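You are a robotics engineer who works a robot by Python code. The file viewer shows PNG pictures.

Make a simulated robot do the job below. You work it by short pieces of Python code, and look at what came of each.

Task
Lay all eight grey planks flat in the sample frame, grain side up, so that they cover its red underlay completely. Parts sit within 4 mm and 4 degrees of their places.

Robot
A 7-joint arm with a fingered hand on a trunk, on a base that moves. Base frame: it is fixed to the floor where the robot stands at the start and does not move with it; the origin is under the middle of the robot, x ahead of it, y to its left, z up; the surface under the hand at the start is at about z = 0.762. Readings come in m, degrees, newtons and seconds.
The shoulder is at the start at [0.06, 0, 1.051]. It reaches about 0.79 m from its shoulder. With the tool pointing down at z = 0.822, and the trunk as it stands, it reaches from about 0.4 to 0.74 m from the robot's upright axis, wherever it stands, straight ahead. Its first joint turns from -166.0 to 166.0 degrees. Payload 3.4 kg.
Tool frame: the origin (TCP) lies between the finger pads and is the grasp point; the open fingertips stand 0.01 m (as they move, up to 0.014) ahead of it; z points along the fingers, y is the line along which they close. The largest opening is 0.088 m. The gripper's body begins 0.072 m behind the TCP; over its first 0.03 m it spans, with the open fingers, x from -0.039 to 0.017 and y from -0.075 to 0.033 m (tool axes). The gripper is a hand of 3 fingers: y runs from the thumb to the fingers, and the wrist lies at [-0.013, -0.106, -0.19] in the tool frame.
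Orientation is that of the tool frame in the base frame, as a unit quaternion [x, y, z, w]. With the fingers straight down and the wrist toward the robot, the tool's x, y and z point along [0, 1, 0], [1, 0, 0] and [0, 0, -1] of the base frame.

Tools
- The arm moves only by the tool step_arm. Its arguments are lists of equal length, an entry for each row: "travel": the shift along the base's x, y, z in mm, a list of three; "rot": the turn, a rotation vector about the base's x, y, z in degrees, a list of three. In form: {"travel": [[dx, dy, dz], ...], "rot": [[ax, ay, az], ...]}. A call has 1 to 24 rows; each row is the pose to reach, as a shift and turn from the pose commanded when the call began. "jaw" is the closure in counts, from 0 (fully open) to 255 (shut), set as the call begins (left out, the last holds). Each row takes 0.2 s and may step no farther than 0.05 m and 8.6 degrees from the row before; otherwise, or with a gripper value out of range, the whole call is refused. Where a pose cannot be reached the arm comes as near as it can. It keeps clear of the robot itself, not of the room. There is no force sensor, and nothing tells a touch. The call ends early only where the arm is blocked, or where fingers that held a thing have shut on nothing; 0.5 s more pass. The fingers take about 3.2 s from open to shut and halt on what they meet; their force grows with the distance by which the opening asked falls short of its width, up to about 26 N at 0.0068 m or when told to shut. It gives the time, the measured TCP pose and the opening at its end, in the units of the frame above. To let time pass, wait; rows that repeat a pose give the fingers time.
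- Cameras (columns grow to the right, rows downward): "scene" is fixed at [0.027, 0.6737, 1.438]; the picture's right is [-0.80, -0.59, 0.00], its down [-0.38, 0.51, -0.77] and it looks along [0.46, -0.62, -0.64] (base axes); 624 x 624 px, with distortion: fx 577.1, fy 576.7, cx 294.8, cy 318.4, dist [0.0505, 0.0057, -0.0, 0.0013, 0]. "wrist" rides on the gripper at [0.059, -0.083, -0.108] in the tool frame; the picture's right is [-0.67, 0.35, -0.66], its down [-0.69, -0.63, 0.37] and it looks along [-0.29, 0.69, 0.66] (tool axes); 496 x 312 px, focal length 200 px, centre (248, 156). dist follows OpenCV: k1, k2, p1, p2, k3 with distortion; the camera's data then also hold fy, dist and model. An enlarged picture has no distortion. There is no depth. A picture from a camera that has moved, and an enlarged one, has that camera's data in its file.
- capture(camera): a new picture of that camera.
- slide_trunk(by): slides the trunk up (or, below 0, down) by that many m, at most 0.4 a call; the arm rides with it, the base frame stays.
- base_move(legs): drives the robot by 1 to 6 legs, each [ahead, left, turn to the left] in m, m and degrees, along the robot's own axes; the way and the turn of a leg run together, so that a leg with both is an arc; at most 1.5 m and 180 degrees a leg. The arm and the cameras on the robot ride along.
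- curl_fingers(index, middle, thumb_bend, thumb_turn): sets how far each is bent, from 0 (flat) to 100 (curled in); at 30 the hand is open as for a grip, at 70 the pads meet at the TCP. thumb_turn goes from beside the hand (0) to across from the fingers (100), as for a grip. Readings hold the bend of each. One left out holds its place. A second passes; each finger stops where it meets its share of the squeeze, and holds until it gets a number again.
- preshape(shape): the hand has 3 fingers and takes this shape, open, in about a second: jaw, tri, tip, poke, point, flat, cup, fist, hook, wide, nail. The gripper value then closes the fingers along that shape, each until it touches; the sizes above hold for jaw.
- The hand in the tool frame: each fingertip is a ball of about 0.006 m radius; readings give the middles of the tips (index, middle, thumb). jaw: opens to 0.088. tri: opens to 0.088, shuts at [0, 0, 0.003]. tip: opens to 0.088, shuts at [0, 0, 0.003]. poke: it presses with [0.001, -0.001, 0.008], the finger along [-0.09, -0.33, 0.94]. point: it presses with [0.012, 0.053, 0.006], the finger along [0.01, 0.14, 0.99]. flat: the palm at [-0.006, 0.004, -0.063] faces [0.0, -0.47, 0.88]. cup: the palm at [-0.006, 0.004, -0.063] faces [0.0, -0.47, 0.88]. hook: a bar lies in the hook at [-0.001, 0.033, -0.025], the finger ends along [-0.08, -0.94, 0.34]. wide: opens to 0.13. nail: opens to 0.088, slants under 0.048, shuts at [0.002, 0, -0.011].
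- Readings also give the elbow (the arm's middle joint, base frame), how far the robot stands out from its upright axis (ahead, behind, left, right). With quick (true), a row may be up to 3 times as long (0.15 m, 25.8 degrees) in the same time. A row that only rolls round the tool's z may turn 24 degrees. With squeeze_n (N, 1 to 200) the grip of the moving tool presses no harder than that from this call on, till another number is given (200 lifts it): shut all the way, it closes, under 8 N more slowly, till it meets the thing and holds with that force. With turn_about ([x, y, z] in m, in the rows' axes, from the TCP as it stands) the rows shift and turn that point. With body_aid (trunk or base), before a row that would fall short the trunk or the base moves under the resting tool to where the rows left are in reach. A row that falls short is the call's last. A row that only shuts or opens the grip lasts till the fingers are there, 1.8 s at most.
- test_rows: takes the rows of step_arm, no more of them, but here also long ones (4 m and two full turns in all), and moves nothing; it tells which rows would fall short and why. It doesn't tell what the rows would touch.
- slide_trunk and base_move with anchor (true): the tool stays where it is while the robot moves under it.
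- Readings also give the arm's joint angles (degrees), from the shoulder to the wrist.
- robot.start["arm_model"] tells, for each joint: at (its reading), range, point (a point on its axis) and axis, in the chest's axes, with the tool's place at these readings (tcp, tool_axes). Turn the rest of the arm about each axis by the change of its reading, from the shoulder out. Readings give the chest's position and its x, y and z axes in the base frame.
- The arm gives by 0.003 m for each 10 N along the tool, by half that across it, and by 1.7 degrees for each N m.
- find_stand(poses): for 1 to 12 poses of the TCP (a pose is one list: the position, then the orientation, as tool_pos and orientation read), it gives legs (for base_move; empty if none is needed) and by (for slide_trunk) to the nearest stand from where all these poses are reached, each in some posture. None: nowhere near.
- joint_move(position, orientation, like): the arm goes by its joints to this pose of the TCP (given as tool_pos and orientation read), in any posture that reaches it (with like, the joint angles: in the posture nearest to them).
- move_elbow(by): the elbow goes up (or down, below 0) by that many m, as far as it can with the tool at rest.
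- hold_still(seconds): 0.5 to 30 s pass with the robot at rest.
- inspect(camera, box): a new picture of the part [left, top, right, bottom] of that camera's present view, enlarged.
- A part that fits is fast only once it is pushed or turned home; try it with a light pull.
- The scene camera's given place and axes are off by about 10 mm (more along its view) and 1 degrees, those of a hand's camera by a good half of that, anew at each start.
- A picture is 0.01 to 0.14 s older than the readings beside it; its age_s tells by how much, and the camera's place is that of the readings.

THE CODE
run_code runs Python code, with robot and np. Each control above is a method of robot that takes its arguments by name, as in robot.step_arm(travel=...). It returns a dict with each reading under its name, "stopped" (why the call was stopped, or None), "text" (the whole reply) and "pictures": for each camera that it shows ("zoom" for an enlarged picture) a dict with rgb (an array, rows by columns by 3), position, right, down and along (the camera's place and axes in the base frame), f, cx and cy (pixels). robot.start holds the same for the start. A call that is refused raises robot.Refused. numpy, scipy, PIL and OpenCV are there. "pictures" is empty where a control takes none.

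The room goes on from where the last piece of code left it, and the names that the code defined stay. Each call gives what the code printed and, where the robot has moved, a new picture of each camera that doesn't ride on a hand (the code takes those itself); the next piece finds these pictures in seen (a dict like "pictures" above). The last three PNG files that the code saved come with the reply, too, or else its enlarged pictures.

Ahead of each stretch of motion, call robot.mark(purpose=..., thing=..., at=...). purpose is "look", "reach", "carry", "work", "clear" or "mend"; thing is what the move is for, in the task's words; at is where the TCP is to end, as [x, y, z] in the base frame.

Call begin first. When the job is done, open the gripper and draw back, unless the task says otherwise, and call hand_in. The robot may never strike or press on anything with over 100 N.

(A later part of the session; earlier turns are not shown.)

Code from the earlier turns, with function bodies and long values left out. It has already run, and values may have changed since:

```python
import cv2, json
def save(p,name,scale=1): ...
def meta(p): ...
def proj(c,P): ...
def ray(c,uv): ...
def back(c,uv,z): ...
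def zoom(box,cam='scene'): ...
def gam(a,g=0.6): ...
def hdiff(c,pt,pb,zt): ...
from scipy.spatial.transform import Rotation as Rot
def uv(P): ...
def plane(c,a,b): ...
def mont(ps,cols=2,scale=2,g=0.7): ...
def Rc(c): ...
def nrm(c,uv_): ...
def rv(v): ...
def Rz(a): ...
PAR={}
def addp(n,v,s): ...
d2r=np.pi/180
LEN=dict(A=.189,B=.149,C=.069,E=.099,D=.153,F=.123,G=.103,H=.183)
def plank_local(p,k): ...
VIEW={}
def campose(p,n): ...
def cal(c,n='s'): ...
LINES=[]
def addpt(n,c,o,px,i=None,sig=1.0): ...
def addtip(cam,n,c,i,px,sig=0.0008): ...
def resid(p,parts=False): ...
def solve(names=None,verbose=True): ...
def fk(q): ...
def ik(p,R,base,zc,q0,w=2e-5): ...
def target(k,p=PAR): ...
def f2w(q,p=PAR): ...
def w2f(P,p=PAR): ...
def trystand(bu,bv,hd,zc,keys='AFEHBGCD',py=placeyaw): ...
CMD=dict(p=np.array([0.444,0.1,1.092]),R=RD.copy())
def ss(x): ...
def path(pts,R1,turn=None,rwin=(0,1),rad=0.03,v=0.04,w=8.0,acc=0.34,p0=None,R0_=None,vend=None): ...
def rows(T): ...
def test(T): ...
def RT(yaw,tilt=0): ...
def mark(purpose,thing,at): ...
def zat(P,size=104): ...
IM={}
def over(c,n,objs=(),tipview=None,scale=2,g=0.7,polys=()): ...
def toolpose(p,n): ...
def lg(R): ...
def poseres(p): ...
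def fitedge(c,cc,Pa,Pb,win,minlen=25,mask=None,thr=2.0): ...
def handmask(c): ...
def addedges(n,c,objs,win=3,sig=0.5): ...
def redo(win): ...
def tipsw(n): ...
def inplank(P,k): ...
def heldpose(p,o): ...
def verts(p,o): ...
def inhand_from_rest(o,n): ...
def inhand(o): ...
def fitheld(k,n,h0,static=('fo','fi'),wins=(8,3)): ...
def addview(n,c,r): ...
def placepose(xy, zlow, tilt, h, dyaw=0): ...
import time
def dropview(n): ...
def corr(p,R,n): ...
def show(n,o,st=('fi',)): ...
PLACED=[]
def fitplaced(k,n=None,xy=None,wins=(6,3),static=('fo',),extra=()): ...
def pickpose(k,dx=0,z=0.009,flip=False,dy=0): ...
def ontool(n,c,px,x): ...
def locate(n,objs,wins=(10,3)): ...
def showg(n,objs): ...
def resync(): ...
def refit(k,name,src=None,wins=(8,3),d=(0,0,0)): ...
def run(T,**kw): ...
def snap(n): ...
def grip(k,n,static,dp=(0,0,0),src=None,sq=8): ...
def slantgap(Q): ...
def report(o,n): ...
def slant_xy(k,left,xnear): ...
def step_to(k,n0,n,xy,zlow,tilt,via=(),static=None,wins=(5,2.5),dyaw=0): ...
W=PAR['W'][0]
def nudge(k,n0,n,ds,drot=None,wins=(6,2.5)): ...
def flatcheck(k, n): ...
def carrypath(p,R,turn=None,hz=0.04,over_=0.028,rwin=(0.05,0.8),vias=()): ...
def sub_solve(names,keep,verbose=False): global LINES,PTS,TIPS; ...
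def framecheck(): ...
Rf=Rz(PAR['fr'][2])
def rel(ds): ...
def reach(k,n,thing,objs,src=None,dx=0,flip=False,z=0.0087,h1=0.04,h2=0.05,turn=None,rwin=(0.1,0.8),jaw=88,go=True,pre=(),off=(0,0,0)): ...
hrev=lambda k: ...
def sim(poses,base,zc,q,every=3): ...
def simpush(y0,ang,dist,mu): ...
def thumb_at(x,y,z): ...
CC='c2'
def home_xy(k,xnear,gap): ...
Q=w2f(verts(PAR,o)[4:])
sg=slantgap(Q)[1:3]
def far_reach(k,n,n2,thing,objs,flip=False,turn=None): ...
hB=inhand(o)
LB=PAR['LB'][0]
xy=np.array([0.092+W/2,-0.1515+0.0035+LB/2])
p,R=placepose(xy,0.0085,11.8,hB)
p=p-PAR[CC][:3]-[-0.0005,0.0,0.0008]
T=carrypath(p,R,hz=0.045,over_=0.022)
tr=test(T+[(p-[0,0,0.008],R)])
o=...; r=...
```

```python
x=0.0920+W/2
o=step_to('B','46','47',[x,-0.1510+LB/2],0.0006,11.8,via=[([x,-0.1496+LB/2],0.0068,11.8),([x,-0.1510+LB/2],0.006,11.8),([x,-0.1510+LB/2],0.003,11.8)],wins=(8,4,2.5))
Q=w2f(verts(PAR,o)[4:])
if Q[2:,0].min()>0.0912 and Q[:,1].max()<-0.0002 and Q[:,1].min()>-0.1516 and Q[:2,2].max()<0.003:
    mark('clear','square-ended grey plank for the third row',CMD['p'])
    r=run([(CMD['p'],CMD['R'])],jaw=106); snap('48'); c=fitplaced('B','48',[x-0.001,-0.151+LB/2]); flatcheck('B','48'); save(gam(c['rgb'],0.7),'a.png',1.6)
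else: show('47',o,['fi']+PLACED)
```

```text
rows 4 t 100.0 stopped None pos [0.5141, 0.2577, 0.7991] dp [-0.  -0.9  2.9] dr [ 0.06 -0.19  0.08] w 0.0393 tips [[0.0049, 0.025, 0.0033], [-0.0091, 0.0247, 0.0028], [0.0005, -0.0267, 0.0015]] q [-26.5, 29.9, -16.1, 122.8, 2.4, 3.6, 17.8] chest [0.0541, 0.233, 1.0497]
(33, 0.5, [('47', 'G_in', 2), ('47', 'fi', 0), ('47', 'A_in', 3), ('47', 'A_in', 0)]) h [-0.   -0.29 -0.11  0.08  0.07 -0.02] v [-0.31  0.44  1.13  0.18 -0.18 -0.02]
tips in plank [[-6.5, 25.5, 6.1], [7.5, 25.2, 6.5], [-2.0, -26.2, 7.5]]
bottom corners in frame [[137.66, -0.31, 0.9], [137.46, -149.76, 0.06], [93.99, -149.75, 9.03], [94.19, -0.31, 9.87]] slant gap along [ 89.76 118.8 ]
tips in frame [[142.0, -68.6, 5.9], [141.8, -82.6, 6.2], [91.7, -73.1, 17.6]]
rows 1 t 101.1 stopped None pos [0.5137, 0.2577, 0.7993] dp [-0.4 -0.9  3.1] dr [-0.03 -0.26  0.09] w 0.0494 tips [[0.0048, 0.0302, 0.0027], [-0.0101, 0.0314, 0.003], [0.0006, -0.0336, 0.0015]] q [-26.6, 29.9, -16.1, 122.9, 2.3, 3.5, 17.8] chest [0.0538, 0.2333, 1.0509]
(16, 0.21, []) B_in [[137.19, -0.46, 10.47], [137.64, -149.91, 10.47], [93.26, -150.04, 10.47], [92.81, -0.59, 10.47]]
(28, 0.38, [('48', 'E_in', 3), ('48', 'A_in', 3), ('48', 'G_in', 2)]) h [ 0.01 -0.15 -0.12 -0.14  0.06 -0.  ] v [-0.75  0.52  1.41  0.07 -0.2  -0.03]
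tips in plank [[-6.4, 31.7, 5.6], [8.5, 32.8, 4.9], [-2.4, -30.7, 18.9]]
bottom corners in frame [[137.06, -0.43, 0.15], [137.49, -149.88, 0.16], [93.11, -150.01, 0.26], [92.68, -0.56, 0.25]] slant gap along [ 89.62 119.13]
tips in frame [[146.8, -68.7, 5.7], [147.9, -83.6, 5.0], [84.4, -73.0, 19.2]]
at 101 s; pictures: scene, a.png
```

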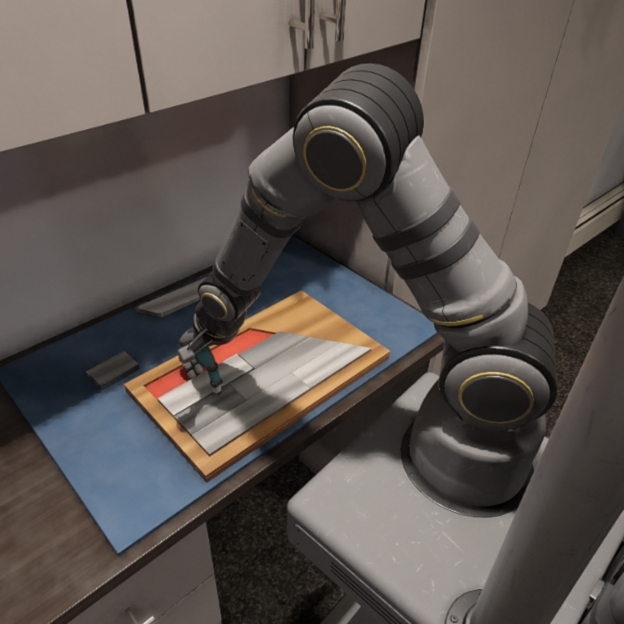

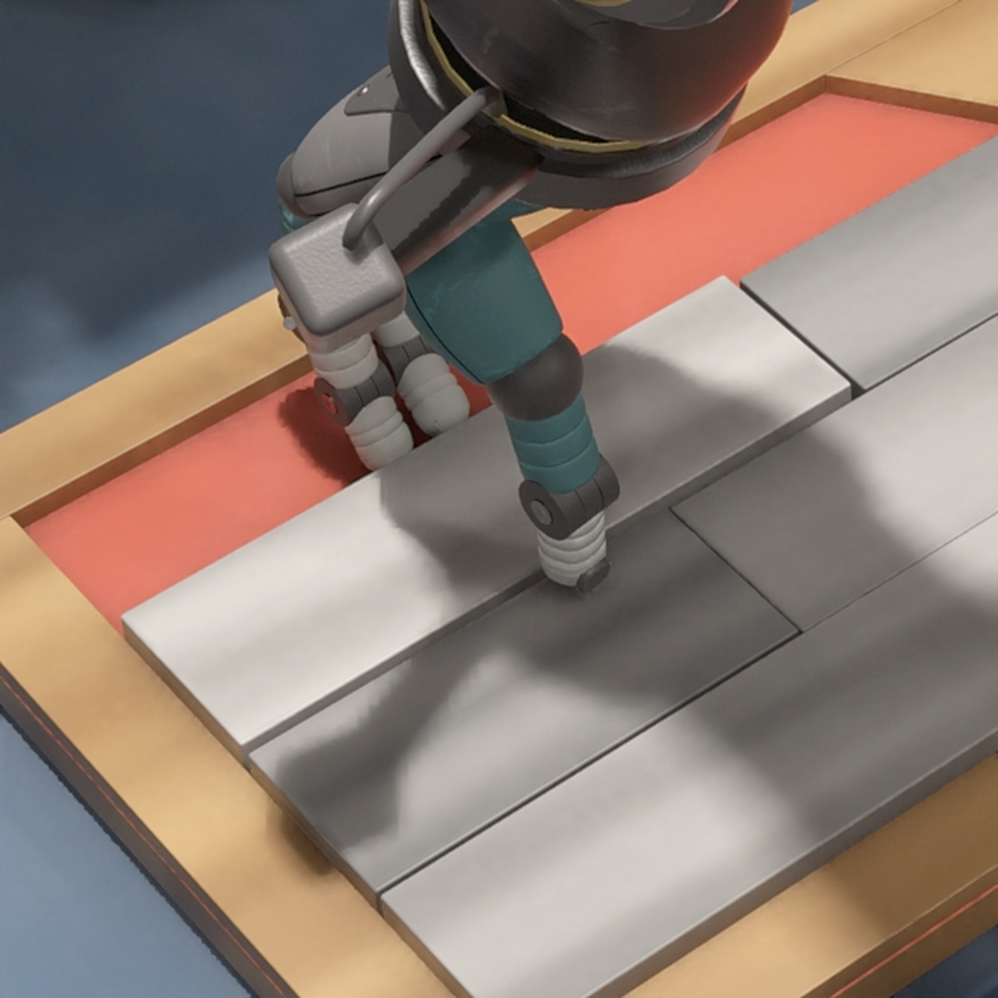

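```python
T=rel([(-2.5,0,1.3),(-7.5,-0.5,1.6),(-11.5,-1.0,1.6),(-13.8,-1.3,1.6)])
mark('work','square-ended grey plank for the third row',T[-1][0])
r=run(T); snap('49'); c=fitplaced('B','49',[0.0893+W/2,-0.1505+LB/2]); fitplaced('A'); fitplaced('E');fitplaced('G'); framecheck()
save(gam(c['rgb'],0.7),'a.png',1.3)
g,R=pickpose('D',flip=True,z=0.0078); LD=PAR['LD'][0]
for tilt in (6,):
  p,R3=placepose(home_xy('D',0.1350,0.002),0.005,tilt,hrev('D'))
  for turn in (-178,182):
    T=path([p+[0,0,0.03],p],R3,p0=g+[0,0,0.05],R0_=R,turn=turn,rwin=(0.0,0.9))
    test([(g+[0,0,0.05],R),(g,R),(g+[0,0,0.05],R)]+T[1::2]+[T[-1]])
```

```text
rows 4 t 102.6 stopped None pos [0.503, 0.2587, 0.7988] dp [ 2.7 -1.4  1. ] dr [ 0.02 -0.51  0.07] w 0.0519 tips [[0.0047, 0.0319, 0.003], [-0.0108, 0.0337, 0.0026], [0.0006, -0.0336, 0.0015]] q [-28.4, 28.3, -17.4, 125.9, 2.4, 2.0, 18.2] chest [0.0543, 0.2329, 1.0504]
(16, 0.28, []) B_in [[133.65, -0.49, 10.47], [133.7, -149.93, 10.47], [89.32, -149.95, 10.47], [89.26, -0.5, 10.47]]
(4, 0.55, []) A_in [[44.7, -0.98, 10.47], [44.63, -190.52, 10.47], [0.24, -190.5, 10.47], [0.32, -0.96, 10.47]]
(4, 0.35, []) E_in [[89.55, -1.03, 10.47], [89.42, -100.41, 10.47], [45.03, -100.35, 10.47], [45.16, -0.97, 10.47]]
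(4, 0.3, []) G_in [[134.4, -151.73, 10.47], [133.95, -241.01, 10.47], [89.41, -270.42, 10.47], [90.02, -151.51, 10.47]]
frame shift [('f1', 0, -0.0), ('f1', 1, 0.01), ('f1', 3, 0.03), ('f2', 1, 0.01), ('f2', 2, 0.04), ('f3', 2, 0.04), ('f3', 3, -0.02)]
17 every row is in reach
fingertips at the last pose, as now bent (base frame): [[0.506, 0.179, 0.802], [0.508, 0.194, 0.802], [0.57, 0.171, 0.797]]
17 every row is in reach
fingertips at the last pose, as now bent (base frame): [[0.506, 0.179, 0.802], [0.508, 0.194, 0.802], [0.57, 0.171, 0.797]]
at 103 s; pictures: scene, a.png
```

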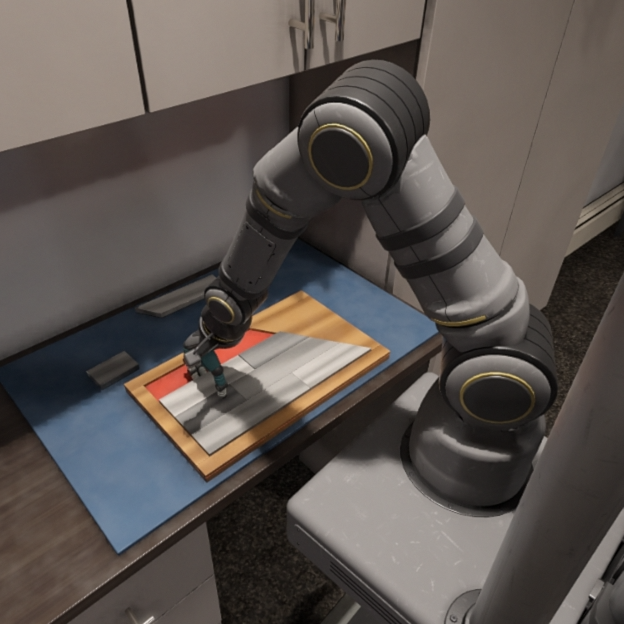

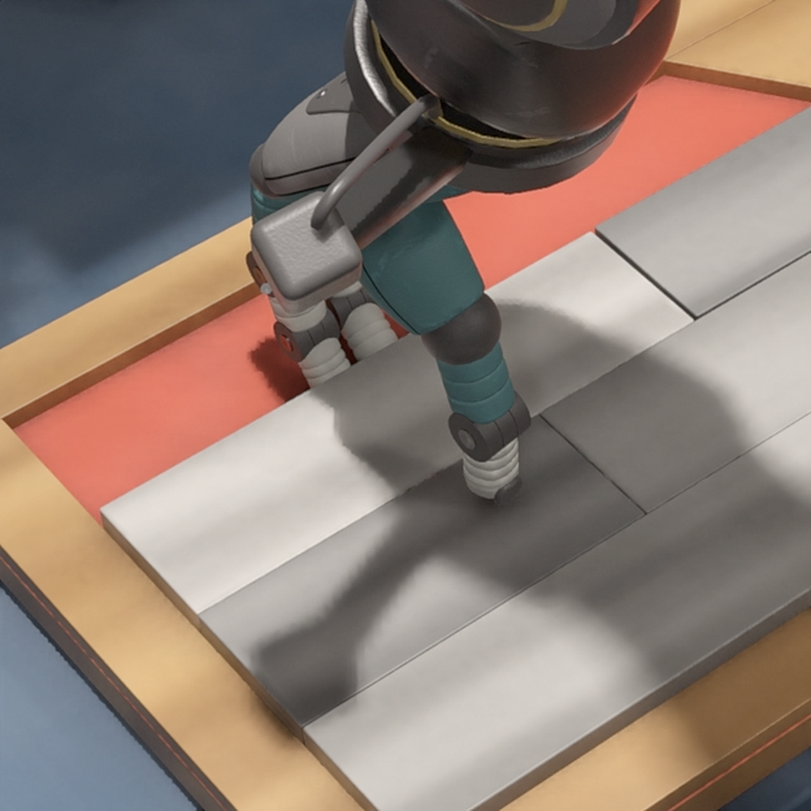

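```python
c0_=CMD['p'].copy(); f=lambda *d:c0_+Rf@np.array(d)/1000
T=path([f(11,0,1.5),f(11,-100,1.5),f(0.3,-100,0)],CMD['R'],rad=0.005,v=0.035,acc=0.4,vend=0.2)
mark('work','short slanted grey plank for the third row',T[-1][0])
run(T); fitplaced('G')
reach('D','50','slanted grey plank for the far row',['D','C'],flip=True,z=0.0084,pre=rel([(7,0,2)]),jaw=90,off=(-0.001,-0.001,0))
```

```text
rows 7 t 104.7 stopped None pos [0.4822, 0.1597, 0.7997] dp [ 1.8 -2.4  1.9] dr [ 0.04 -0.35  0.08] w 0.0523 tips [[0.0049, 0.0321, 0.0034], [-0.0087, 0.0323, 0.0027], [0.0006, -0.0336, 0.0015]] q [9.6, 25.3, 3.2, 129.1, -5.8, -0.2, 4.5] chest [0.0541, 0.2326, 1.0504]
(4, 0.11, []) G_in [[133.65, -151.58, 10.47], [133.79, -240.86, 10.47], [89.45, -270.56, 10.47], [89.26, -151.65, 10.47]]
12 every row is in reach
fingertips at the last pose, as now bent (base frame): [[0.745, 0.105, 0.778], [0.742, 0.091, 0.779], [0.681, 0.115, 0.78]]
12
rows 12 t 107.5 stopped None pos [0.7138, 0.1087, 0.7822] dp [ 1.3 -0.1  1. ] dr [-0.07  0.09  0.05] w 0.0549 tips [[0.0047, 0.0338, 0.0034], [-0.0091, 0.034, 0.0027], [0.0007, -0.0343, 0.0025]] q [6.2, 61.3, 0.6, 68.6, -5.7, 13.2, 6.2] chest [0.0544, 0.2325, 1.0504]
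(7, 0.37, []) v [ 0.71  0.85  0.16 -0.    0.08  0.09]
[[5.6, -34.0, 6.1], [-8.2, -34.3, 6.9], [1.4, 34.0, 7.1]] TCP [ 0.8 -0.3  9.6]
at 107 s; pictures: scene, a.png
```

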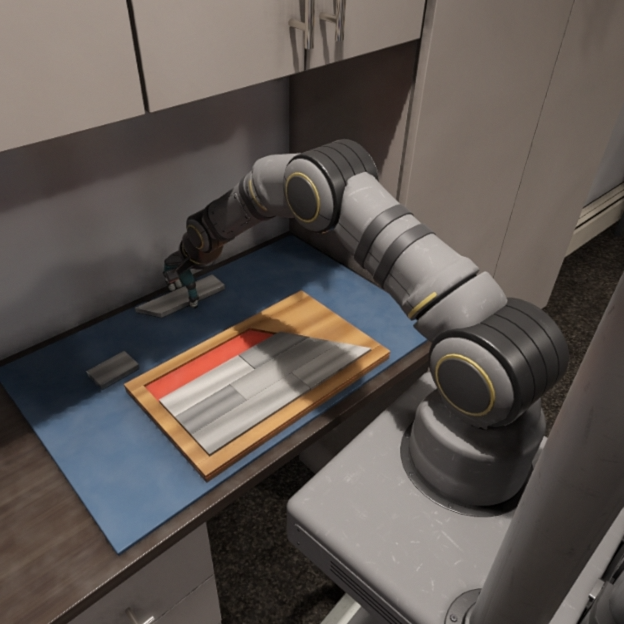

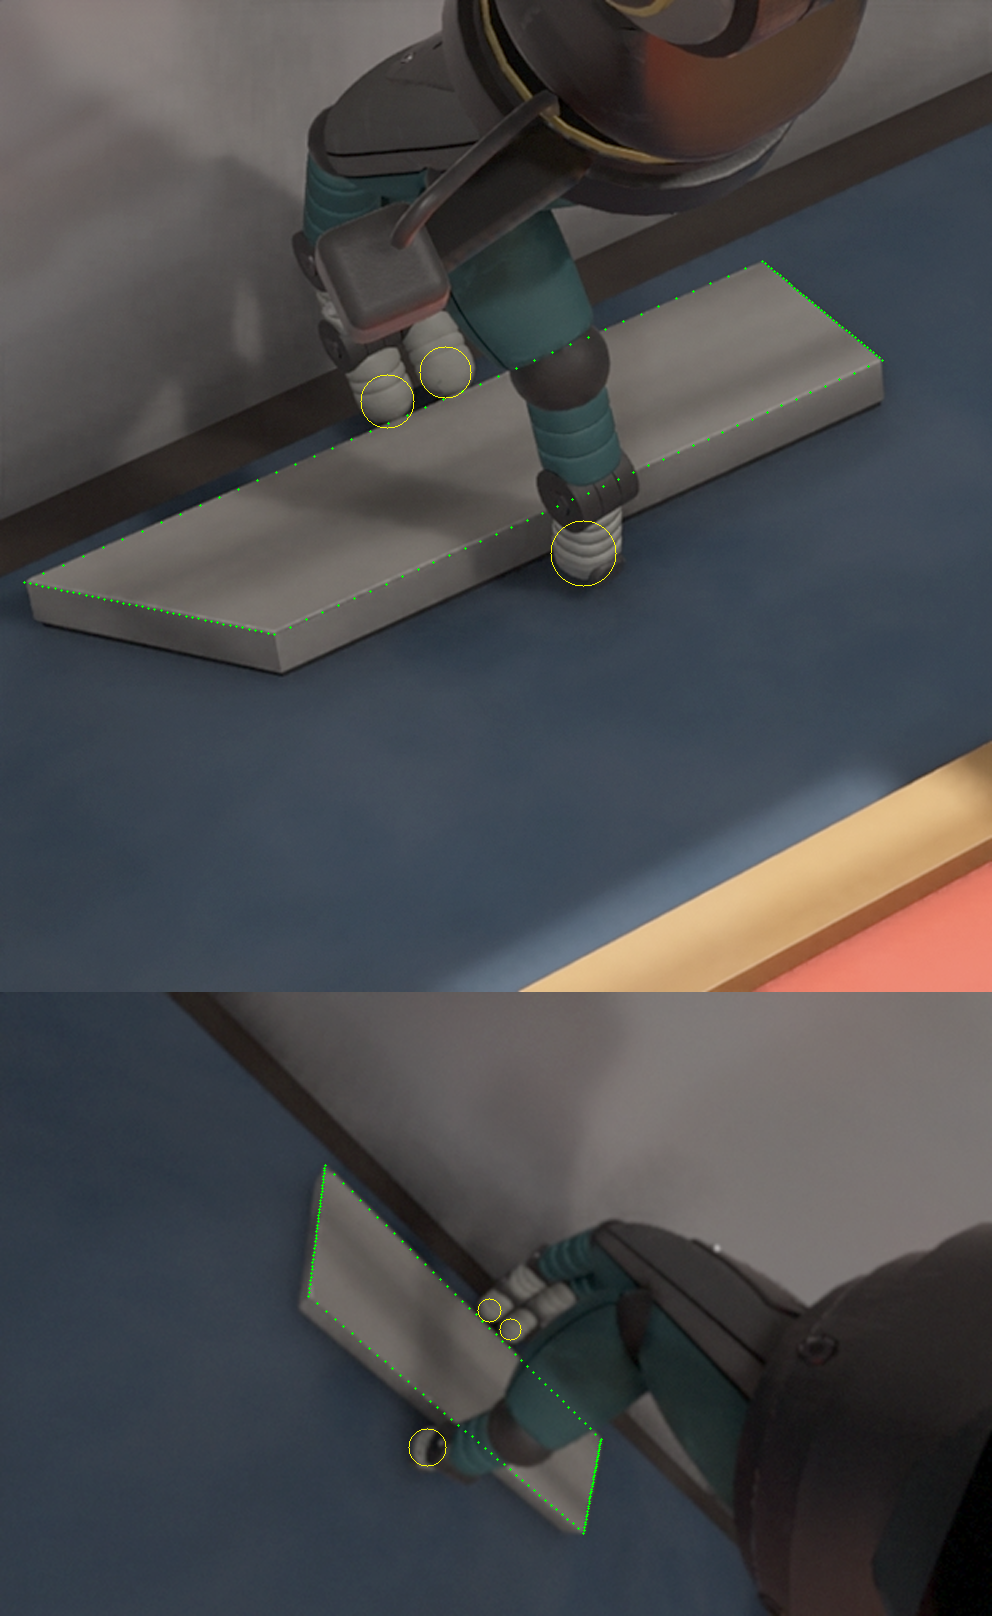

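```python
for k in 'BGHE': fitplaced(k)
o,r=grip('D','51',('C',),dp=(0,0,-0.0005),sq=9)
hD=inhand(o)
xyD=home_xy('D',0.1350,0.004)
p,R=placepose(xyD,0.0095,6,hD); p=p-PAR[CC][:3]-[0,0,0.0008]
g=CMD['p'].copy(); Ra=CMD['R'].copy()
turn=(Rot.from_matrix(R@Ra.T).as_euler('ZYX')[0]/d2r)%360; rest=Rot.from_matrix(Ra.T@Rz(-turn*d2r)@R).as_rotvec(); print(turn,rest/d2r)
T=[(g+[0,0,z],Ra) for z in (0.003,0.009,0.017)]
ang=np.cumsum([4,7.5]+[8.45]*17+[7,4])
for a in ang:
    s=a/ang[-1]; q_=g+(p-g)*(1-(1-s)**1.5); q_[2]=g[2]+0.017+0.033*(1-(1-min(1,s*5))**2)-0.004*ss((s-0.8)*5)
    T.append((q_,Rz(a*d2r)@Ra@rv(rest*(a/turn)**3)))
tr=test(T[1:]+[(p-[0,0,0.005],R)])
print(max(uv(plank_local(PAR,'D')@(R_@hD[1]).T+p_+R_@hD[0])[:,0].max() for p_,R_ in T))
if 'every row' in tr['text'] and 0.036<r['width']<0.044:
    mark('carry','slanted grey plank for the far row',p-[0,0.003,0.005])
    r=run(T); snap('52'); o=fitheld('D','52',hD,static=['fo','fi','G_in','H_in'],wins=(12,5,2.5)); report(o,'52'); show('52',o,['fi','G_in','B_in'])
```

```text
(4, 0.18, []) B_in [[133.61, -0.62, 10.47], [133.71, -150.07, 10.47], [89.33, -150.1, 10.47], [89.23, -0.65, 10.47]]
(4, 0.11, []) G_in [[133.61, -151.59, 10.47], [133.79, -240.87, 10.47], [89.46, -270.6, 10.47], [89.23, -151.68, 10.47]]
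(4, 0.22, []) H_in [[89.35, -100.6, 10.47], [88.97, -269.99, 10.47], [44.52, -299.53, 10.47], [44.97, -100.5, 10.47]]
(4, 0.21, []) E_in [[89.47, -0.92, 10.47], [89.45, -100.3, 10.47], [45.07, -100.3, 10.47], [45.08, -0.92, 10.47]]
rows 5 t 109.4 stopped None pos [0.7133, 0.1082, 0.7809] dp [ 0.8 -0.6  0.2] dr [-0.16  0.02  0.05] w 0.0399 tips [[0.0046, 0.0253, 0.0029], [-0.0098, 0.0264, 0.0035], [-0.0001, -0.0263, 0.0014]] q [6.1, 61.4, 0.6, 68.8, -5.7, 12.9, 6.3] chest [0.0544, 0.2325, 1.0504]
(11, 0.25, []) h [-0.69 -0.04 -0.19 -0.06  0.08 -0.45] v [ 0.64  0.7  -0.61  0.05  0.    0.04]
tips in plank [[5.3, -25.1, 5.8], [-9.1, -26.3, 5.2], [0.1, 26.5, 7.3]]
TCP over mat 8.29 plank bottom [-0.39 -0.48 -0.46 -0.36] [52.0, 52.0, 52.0, 100.0]
182.48031368294548 [-5.9803 -0.0644  0.074 ]
24 every row is in reach
fingertips at the last pose, as now bent (base frame): [[0.513, 0.179, 0.799], [0.515, 0.194, 0.799], [0.565, 0.174, 0.794]]
0.7019682655719901
rows 24 t 114.9 stopped None pos [0.5413, 0.1798, 0.827] dp [ 2.6 -0.6  0.3] dr [-0.09  0.19  0.18] w 0.0393 tips [[0.0046, 0.0253, 0.0029], [-0.0092, 0.0259, 0.0029], [-0.0001, -0.0263, 0.0014]] q [25.3, 79.7, 57.0, 48.4, -34.7, 107.5, -143.0] chest [0.0544, 0.2325, 1.0504]
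(32, 1.14, [('52', 'fo', 3), ('52', 'fo', 3), ('52', 'fi', 1), ('52', 'fi', 1), ('52', 'G_in', 1)]) h [ 0.12 -0.66 -0.33  0.82 -0.21  1.18] v [ 2.19 -0.57 -1.12  0.21  0.1  -0.02]
tips in plank [[4.7, -25.7, 5.8], [-9.1, -26.2, 5.9], [0.6, 25.9, 6.6]]
bottom corners in frame [[202.01, -76.31, 32.08], [165.74, -211.31, 32.22], [115.28, -228.44, 35.23], [159.25, -64.82, 35.06]] slant gap along [ 9.32 25.89]
tips in frame [[134.9, -143.2, 41.2], [138.1, -129.7, 41.3], [185.8, -152.6, 38.5]]
at 115 s; pictures: scene, a.png
```

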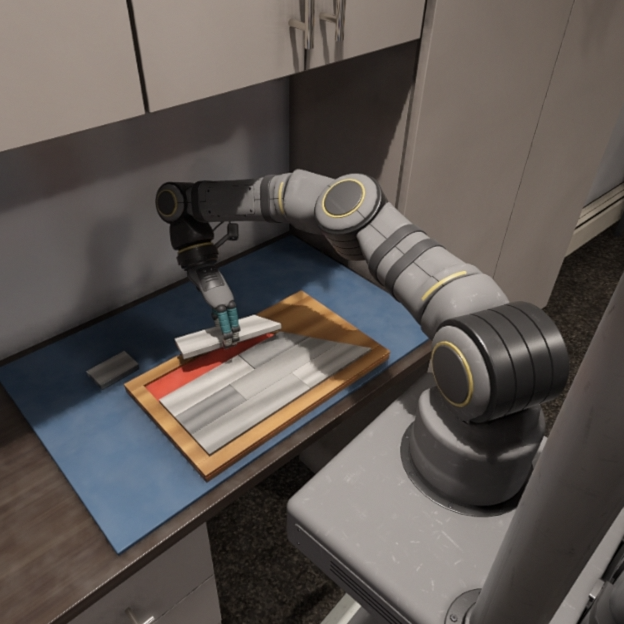

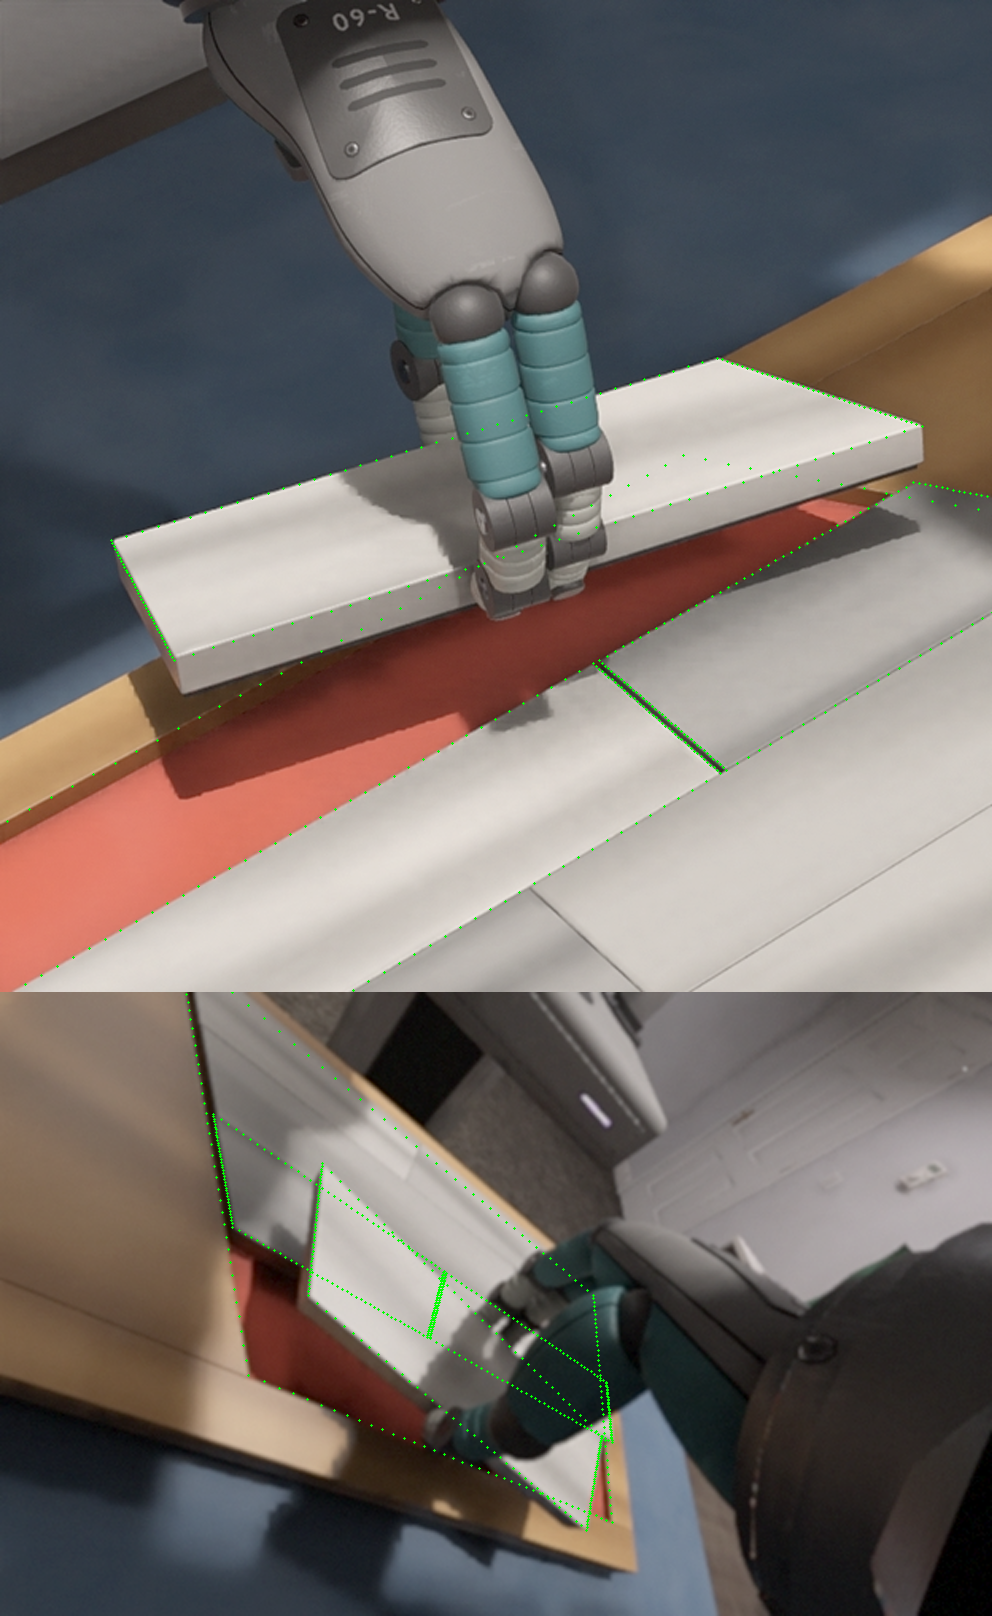

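```python
def polymask(c,cc,P,dil):
    m=np.zeros(c['rgb'].shape[:2],np.uint8)
    if ((P-cc['position'])@cc['along']).min()<0.01: return m
    x=np.clip(proj(cc,P),-20000,20000).round().astype(np.int32); cv2.fillConvexPoly(m,cv2.convexHull(x),1); return cv2.dilate(m,np.ones((2*dil+1,2*dil+1),np.uint8))
def addedges(n,c,objs,win=3,sig=0.5):
    cc=cal(c,n); m0=handmask(c) if n!='s' else None; out=[]
    held=[o for o in objs if '@' in o]
    for o in objs:
        mask=m0
        if m0 is not None and '@' not in o:
            mask=m0.copy()
            for h in held: mask|=polymask(c,cc,verts(PAR,h),3)
            if o in('fi','fo'):
                for q in PLACED: mask|=polymask(c,cc,verts(PAR,q)[:4],3)
        Q=verts(PAR,o)[:4]
        for i in range(4):
            j=(i+1)%4; f=fitedge(c,cc,Q[i],Q[j],win,mask=mask)
            if f is None: continue
            nv=np.cross(Q[j]-Q[i],[0,0,1]); nv*=np.sign(nv@(Q[i]-Q.mean(0)))*(-1 if o=='fi' else 1)
            facing=nv@(cc['position']-Q[i])>0; dist=np.linalg.norm(back(cc,f[0].mean(0),Q[0,2])-cc['position'])
            s=np.hypot(sig/c['f'],(0.0004 if facing else 0.00012)/dist)
            LINES.append((n,o,i,j,nrm(c,f[0]),s)); out.append(f[2])
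    return out
o=fitheld('D','52',inhand('D@52'),static=['fo','fi','G_in','B_in'],wins=(6,4)); report(o,'52')
# global refit on a chosen set of views
use={'s','0','1','2','5','9','27','28','40','41','52','46'}
sv=(list(LINES),dict(VIEW))
for n in ('40','41','52'):
    LINES[:]=[x for x in LINES if x[0]!=n]
    for c in IM[n]['tiles']: addedges(n,c,[('G@' if n!='52' else 'D@')+n,'fo','fi']+(['G_in','B_in'] if n=='52' else []),4)
LINES[:]=[x for x in LINES if x[0] in use and ('@' not in x[1] or x[1].split('@')[1] in use)]
names=['sc','wc','zm','t','hf','hu','W','sl','fr','fd','ct']+['L'+k for k in LEN]+['v'+n for n in use if n!='s']+sorted({('h' if '@' in x[1] else 'p')+x[1] for x in LINES if x[1] not in('fi','fo')})
t0=time.time(); solve(names,verbose=['sc','wc','zm','t','hf','hu','W','sl','fr','fd','LD','LC']); print(time.time()-t0)
l=resid(PAR,True)[2]; print(len(l),l.std(),[(x[:3],y.round(1).tolist()) for x,y in zip(LINES,l) if abs(y).max()>2])
report(o,'52')
for k in 'AFGB': print(k,(w2f(verts(PAR,k+'_in')[:4])*1000).round(2).tolist())
save(np.zeros((8,8,3),np.uint8),'a.png')
```

```text
(25, 0.81, [('52', 'G_in', 2), ('52', 'G_in', 2), ('52', 'G_in', 1), ('52', 'G_in', 1), ('52', 'G_in', 0)]) h [-0.17  0.31  0.37 -0.19  0.19 -0.14] v [ 1.93 -0.79 -0.42  0.    0.16 -0.03]
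tips in plank [[4.9, -25.4, 6.1], [-8.9, -25.9, 6.1], [0.6, 26.2, 7.1]]
bottom corners in frame [[201.7, -76.47, 32.34], [165.06, -211.37, 32.56], [114.57, -228.37, 35.69], [158.98, -64.86, 35.43]] slant gap along [ 9.71 26.44]
tips in frame [[134.7, -143.4, 41.9], [137.9, -130.0, 41.9], [185.6, -152.9, 39.2]]
sc [-0.0036 -0.0081 -0.0152 -0.003  -0.0007 -0.0103] [0.0009 0.0007 0.0009 0.0006 0.0009 0.0007]
wc [ 0.0062  0.0019 -0.0118  0.0033  0.004   0.0068] [0.0003 0.0003 0.0003 0.001  0.0009 0.0009]
zm [0.7727] [0.0005]
t [0.0107] [0.0003]
hf [0.0169] [0.0003]
hu [0.0123] [0.0002]
W [0.0443] [0.0001]
sl [0.6677] [0.0014]
fr [ 0.4131  0.3548 -0.2052] [0.0003 0.0003 0.001 ]
fd [0.1808 0.3315 0.0215 0.0217 0.0215 0.0213] [0.0002 0.0003 0.0001 0.0001 0.0001 0.0002]
LC [0.0694] [0.0002]
LD [0.1545] [0.0003]
cost 232.9773685969833 1705
4.526470184326172
351 0.39707731217448056 []
bottom corners in frame [[201.68, -76.41, 31.83], [165.17, -211.28, 31.86], [114.78, -228.29, 35.11], [159.03, -64.86, 35.08]] slant gap along [ 9.92 26.55]
tips in frame [[134.7, -143.3, 41.4], [137.9, -129.8, 41.5], [185.6, -152.6, 38.7]]
A [[44.25, -0.55, 10.65], [44.17, -190.15, 10.65], [-0.14, -190.13, 10.65], [-0.06, -0.53, 10.65]]
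F [[44.67, -189.99, 10.65], [44.36, -299.66, 10.65], [-0.04, -329.12, 10.65], [0.36, -189.86, 10.65]]
G [[133.03, -151.37, 10.65], [132.99, -240.65, 10.65], [88.66, -270.22, 10.65], [88.72, -151.34, 10.65]]
B [[132.96, -0.27, 10.65], [133.6, -149.68, 10.65], [89.28, -149.87, 10.65], [88.65, -0.46, 10.65]]
at 115 s; pictures: a.png
```

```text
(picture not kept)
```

```python
W=PAR['W'][0]; LD=PAR['LD'][0]; Rf=Rz(PAR['fr'][2]); th=PAR['fr'][2]; U=Rf[:,0].copy(); V=Rf[:,1].copy()
hD=inhand(o); xy=home_xy('D',0.1349,0.0035)
p,R=corr(*placepose(xy,0.0085,6.2,hD),'52')
T=path([p+[0,0,0.010],p],R,rwin=(0,0.55),rad=0.005,v=0.008,acc=0.55,vend=0.6)
mark('carry','slanted grey plank for the far row',p-[0,0.003,0.004])
r=run(T); snap('53'); o=fitheld('D','53',hD,static=['fo','fi'],wins=(12,5,2.5)); report(o,'53'); show('53',o,['fi','G_in','B_in'])
```

```text
rows 5 t 116.2 stopped None pos [0.5362, 0.1785, 0.8049] dp [ 0.1 -1.9  0.8] dr [-0.05  0.05 -0.16] w 0.0392 tips [[0.0046, 0.0253, 0.0029], [-0.0092, 0.0259, 0.0029], [0.0011, -0.0268, 0.002]] q [18.9, 83.3, 53.9, 42.7, -41.2, 112.2, -156.9] chest [0.0545, 0.2325, 1.0504]
(22, 0.37, []) h [ 0.36  0.03  0.14  0.   -0.11 -1.12] v [ 0.72 -0.68 -0.2  -0.01 -0.02 -0.15]
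tips in plank [[4.9, -25.4, 6.2], [-8.9, -26.2, 6.3], [0.8, 26.6, 6.7]]
bottom corners in frame [[180.13, -69.66, 8.32], [177.18, -209.35, 8.95], [132.49, -237.98, 13.7], [136.07, -68.71, 12.94]] slant gap along [3.83 5.03]
tips in frame [[131.7, -150.8, 19.8], [131.3, -137.0, 19.9], [183.6, -147.8, 14.9]]
at 116 s; pictures: scene, a.png
```

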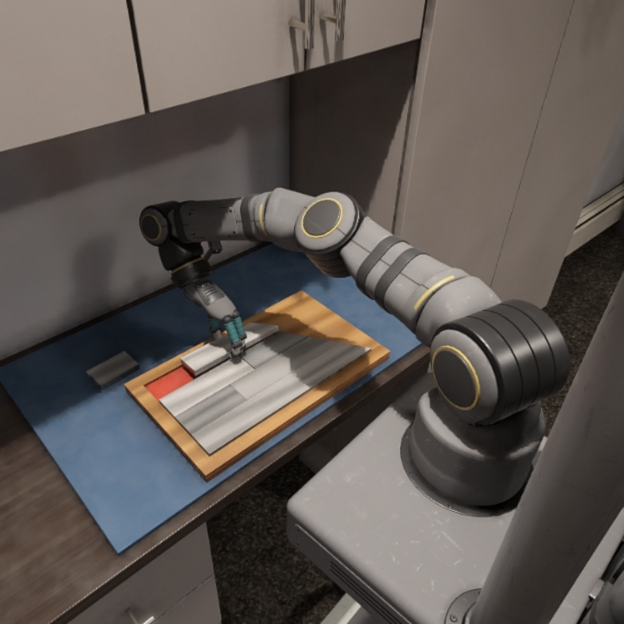

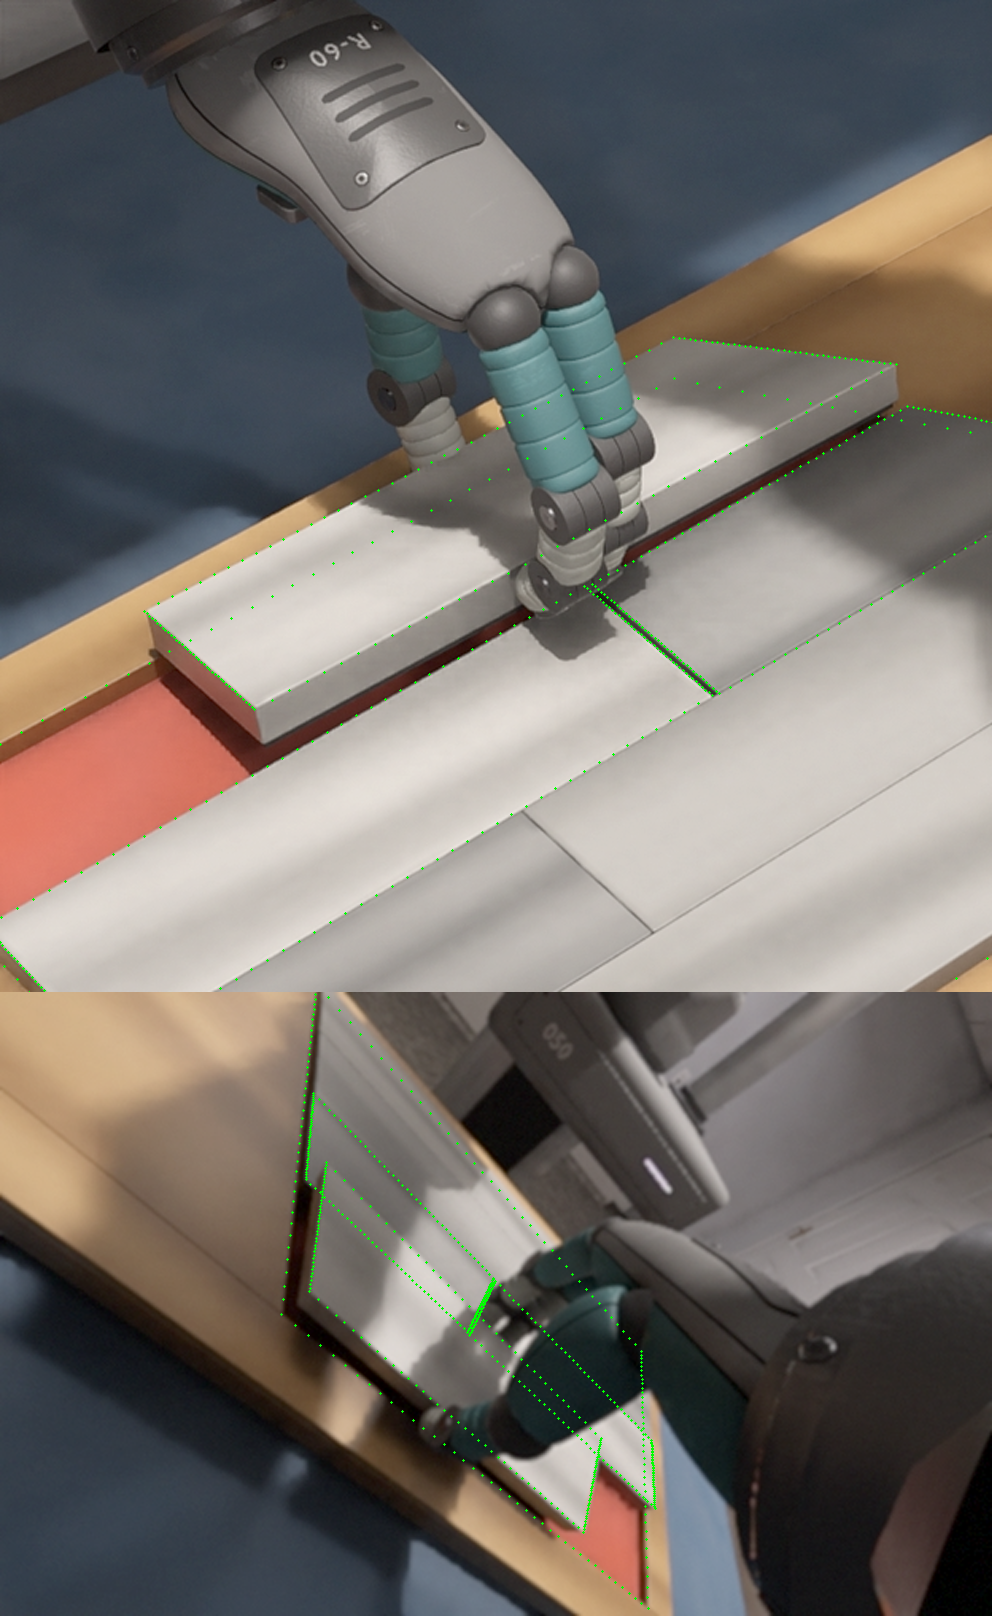

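```python
xy=home_xy('D',0.1348,0.0009)
o=step_to('D','53','54',xy,0.0046,6.2,via=[(xy+[0,0.0015],0.0075,6.2),(xy+[0,0.0003],0.0058,6.2)],static=['fo','fi'],wins=(10,4,2.5)); show('54',o,['fi'])
```

```text
rows 3 t 117.3 stopped None pos [0.5371, 0.1757, 0.8017] dp [ 0.8 -2.5  1.6] dr [0.07 0.   0.08] w 0.0392 tips [[0.0046, 0.0253, 0.0029], [-0.0092, 0.0259, 0.0029], [0.0011, -0.0268, 0.002]] q [18.1, 84.1, 53.5, 40.9, -41.8, 113.1, -159.2] chest [0.0543, 0.2326, 1.0505]
(22, 0.33, []) h [-0.04  0.07 -0.02  0.04  0.01  0.02] v [ 0.86 -0.92  1.4   0.14  0.08  0.02]
tips in plank [[5.0, -25.4, 6.2], [-8.8, -26.1, 6.3], [0.9, 26.7, 6.7]]
bottom corners in frame [[178.96, -71.34, 6.4], [179.41, -211.06, 6.04], [135.46, -240.8, 10.82], [134.91, -71.5, 11.25]] slant gap along [0.63 0.23]
tips in frame [[132.7, -153.7, 17.6], [131.9, -139.9, 17.7], [184.4, -149.5, 12.4]]
at 117 s; pictures: scene, a.png
```

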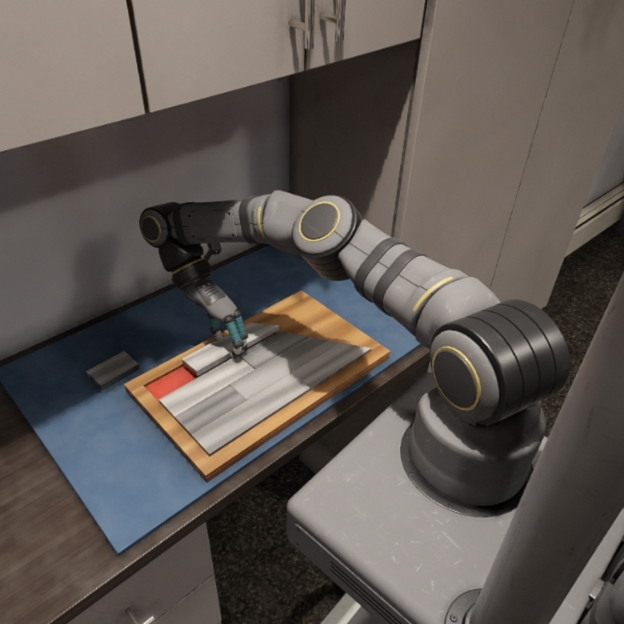

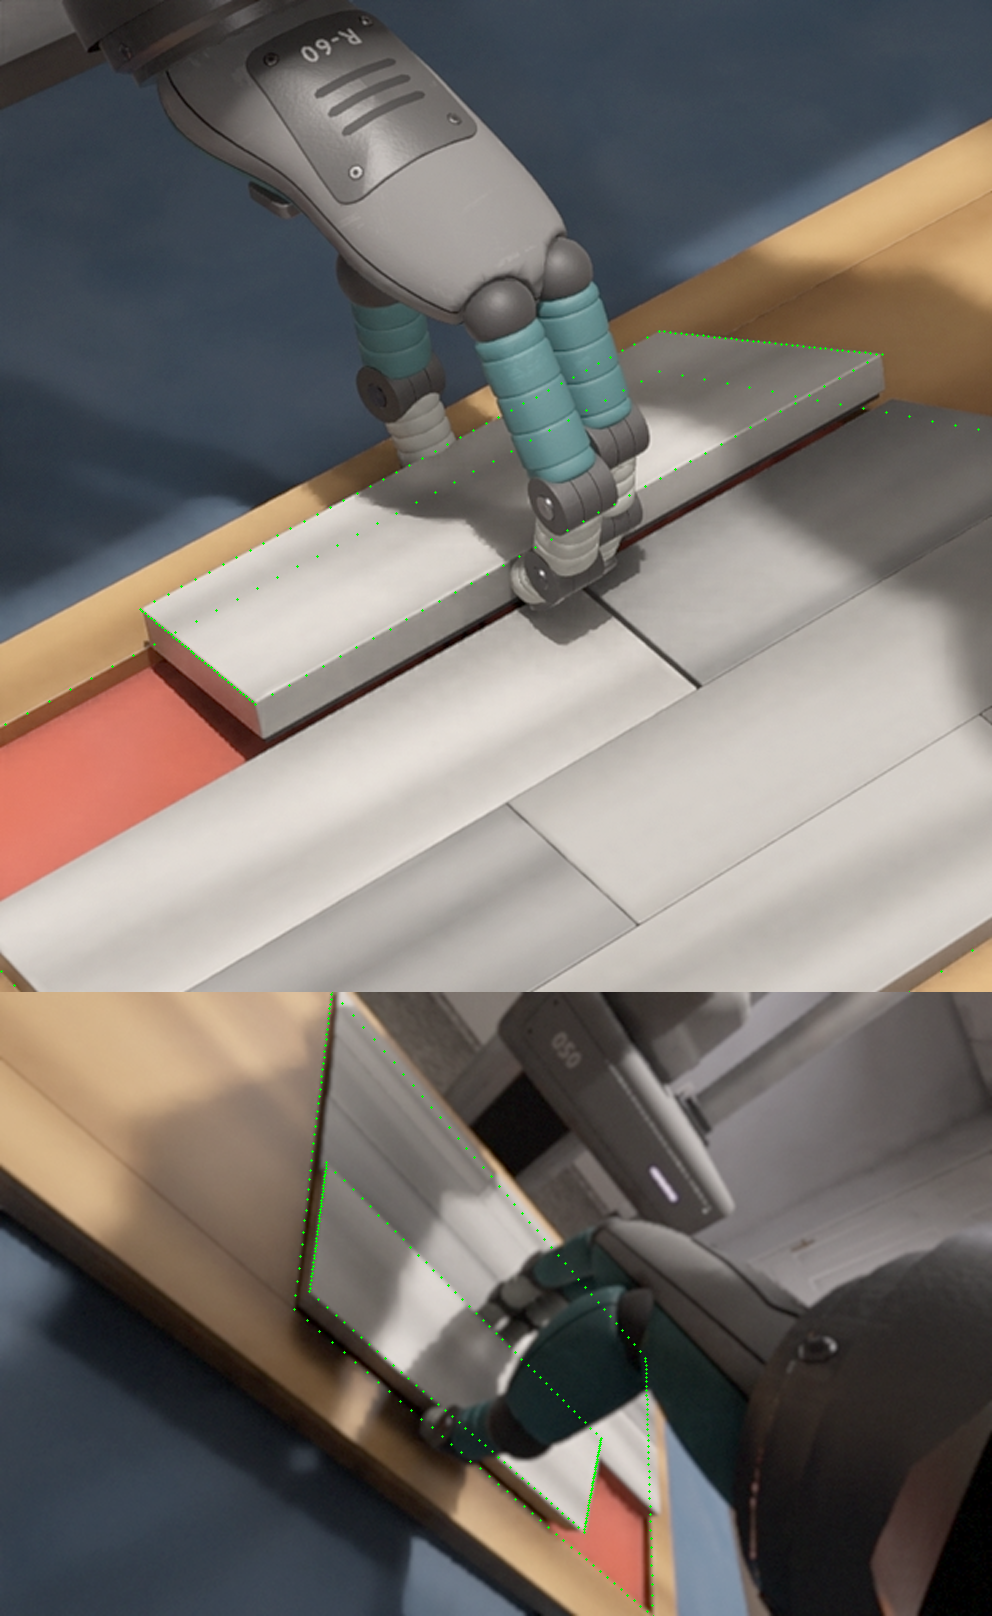

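```python
o=nudge('D','54','55',[(-0.2,0.6,-2.2)],wins=(6,2.5))
Q=w2f(verts(PAR,o)[4:]); sg=slantgap(Q)[1:3]
if Q[2:,0].min()>0.1339 and Q[:2,0].max()<0.1801 and sg.min()>0.0002 and sg.max()<0.002:
    mark('clear','slanted grey plank for the far row',CMD['p'])
    r=run([(CMD['p'],CMD['R'])],jaw=106); snap('56'); c=fitplaced('D','56',xy); flatcheck('D','56'); save(gam(c['rgb'],0.7),'a.png',1.6)
else: show('55',o,['fi'])
```

```text
rows 1 t 117.7 stopped None pos [0.5373, 0.1758, 0.8015] dp [ 1.1 -3.   3.6] dr [-0.02 -0.07  0.09] w 0.0392 tips [[0.0046, 0.0253, 0.0029], [-0.0092, 0.0259, 0.0029], [0.0011, -0.0268, 0.002]] q [18.0, 84.2, 53.4, 40.8, -41.9, 113.0, -159.2] chest [0.0541, 0.2326, 1.0505]
(34, 0.53, [('55', 'F_in', 3), ('55', 'A_in', 1)]) h [ 0.38 -0.02 -0.18  0.11  0.12 -0.24] v [ 1.02 -1.33  3.24  0.16  0.07  0.02]
tips in plank [[4.7, -25.4, 6.1], [-9.1, -26.2, 6.1], [0.4, 26.7, 6.5]]
bottom corners in frame [[179.38, -71.57, 6.4], [179.25, -211.29, 5.78], [135.16, -240.86, 10.41], [135.33, -71.55, 11.16]] slant gap along [0.5  0.37]
tips in frame [[132.7, -153.5, 17.2], [131.9, -139.7, 17.4], [184.5, -149.2, 12.0]]
rows 1 t 119.4 stopped None pos [0.5372, 0.176, 0.8018] dp [ 1.  -2.8  3.9] dr [-0.11 -0.15  0.02] w 0.0522 tips [[0.0046, 0.0314, 0.0026], [-0.0089, 0.0324, 0.0029], [0.0004, -0.0327, 0.0009]] q [18.0, 84.0, 53.4, 41.0, -41.9, 112.8, -159.0] chest [0.0524, 0.2321, 1.0506]
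(14, 0.3, []) D_in [[178.1, -71.4, 10.65], [177.89, -211.13, 10.65], [133.54, -240.65, 10.65], [133.79, -71.34, 10.65]]
(33, 0.64, []) h [-0.02 -0.22 -0.08  0.35 -0.07 -0.08] v [ 0.69 -1.38  3.47  0.05 -0.07  0.02]
tips in plank [[4.9, -29.4, 18.7], [-8.6, -30.6, 18.6], [-0.3, 34.4, 12.8]]
bottom corners in frame [[178.17, -71.64, -0.16], [177.87, -211.36, -0.07], [133.49, -240.85, -0.23], [133.86, -71.55, -0.34]] slant gap along [1.35 1.49]
tips in frame [[126.4, -153.7, 18.4], [125.1, -140.2, 18.3], [190.2, -148.6, 12.7]]
at 119 s; pictures: scene, a.png
```

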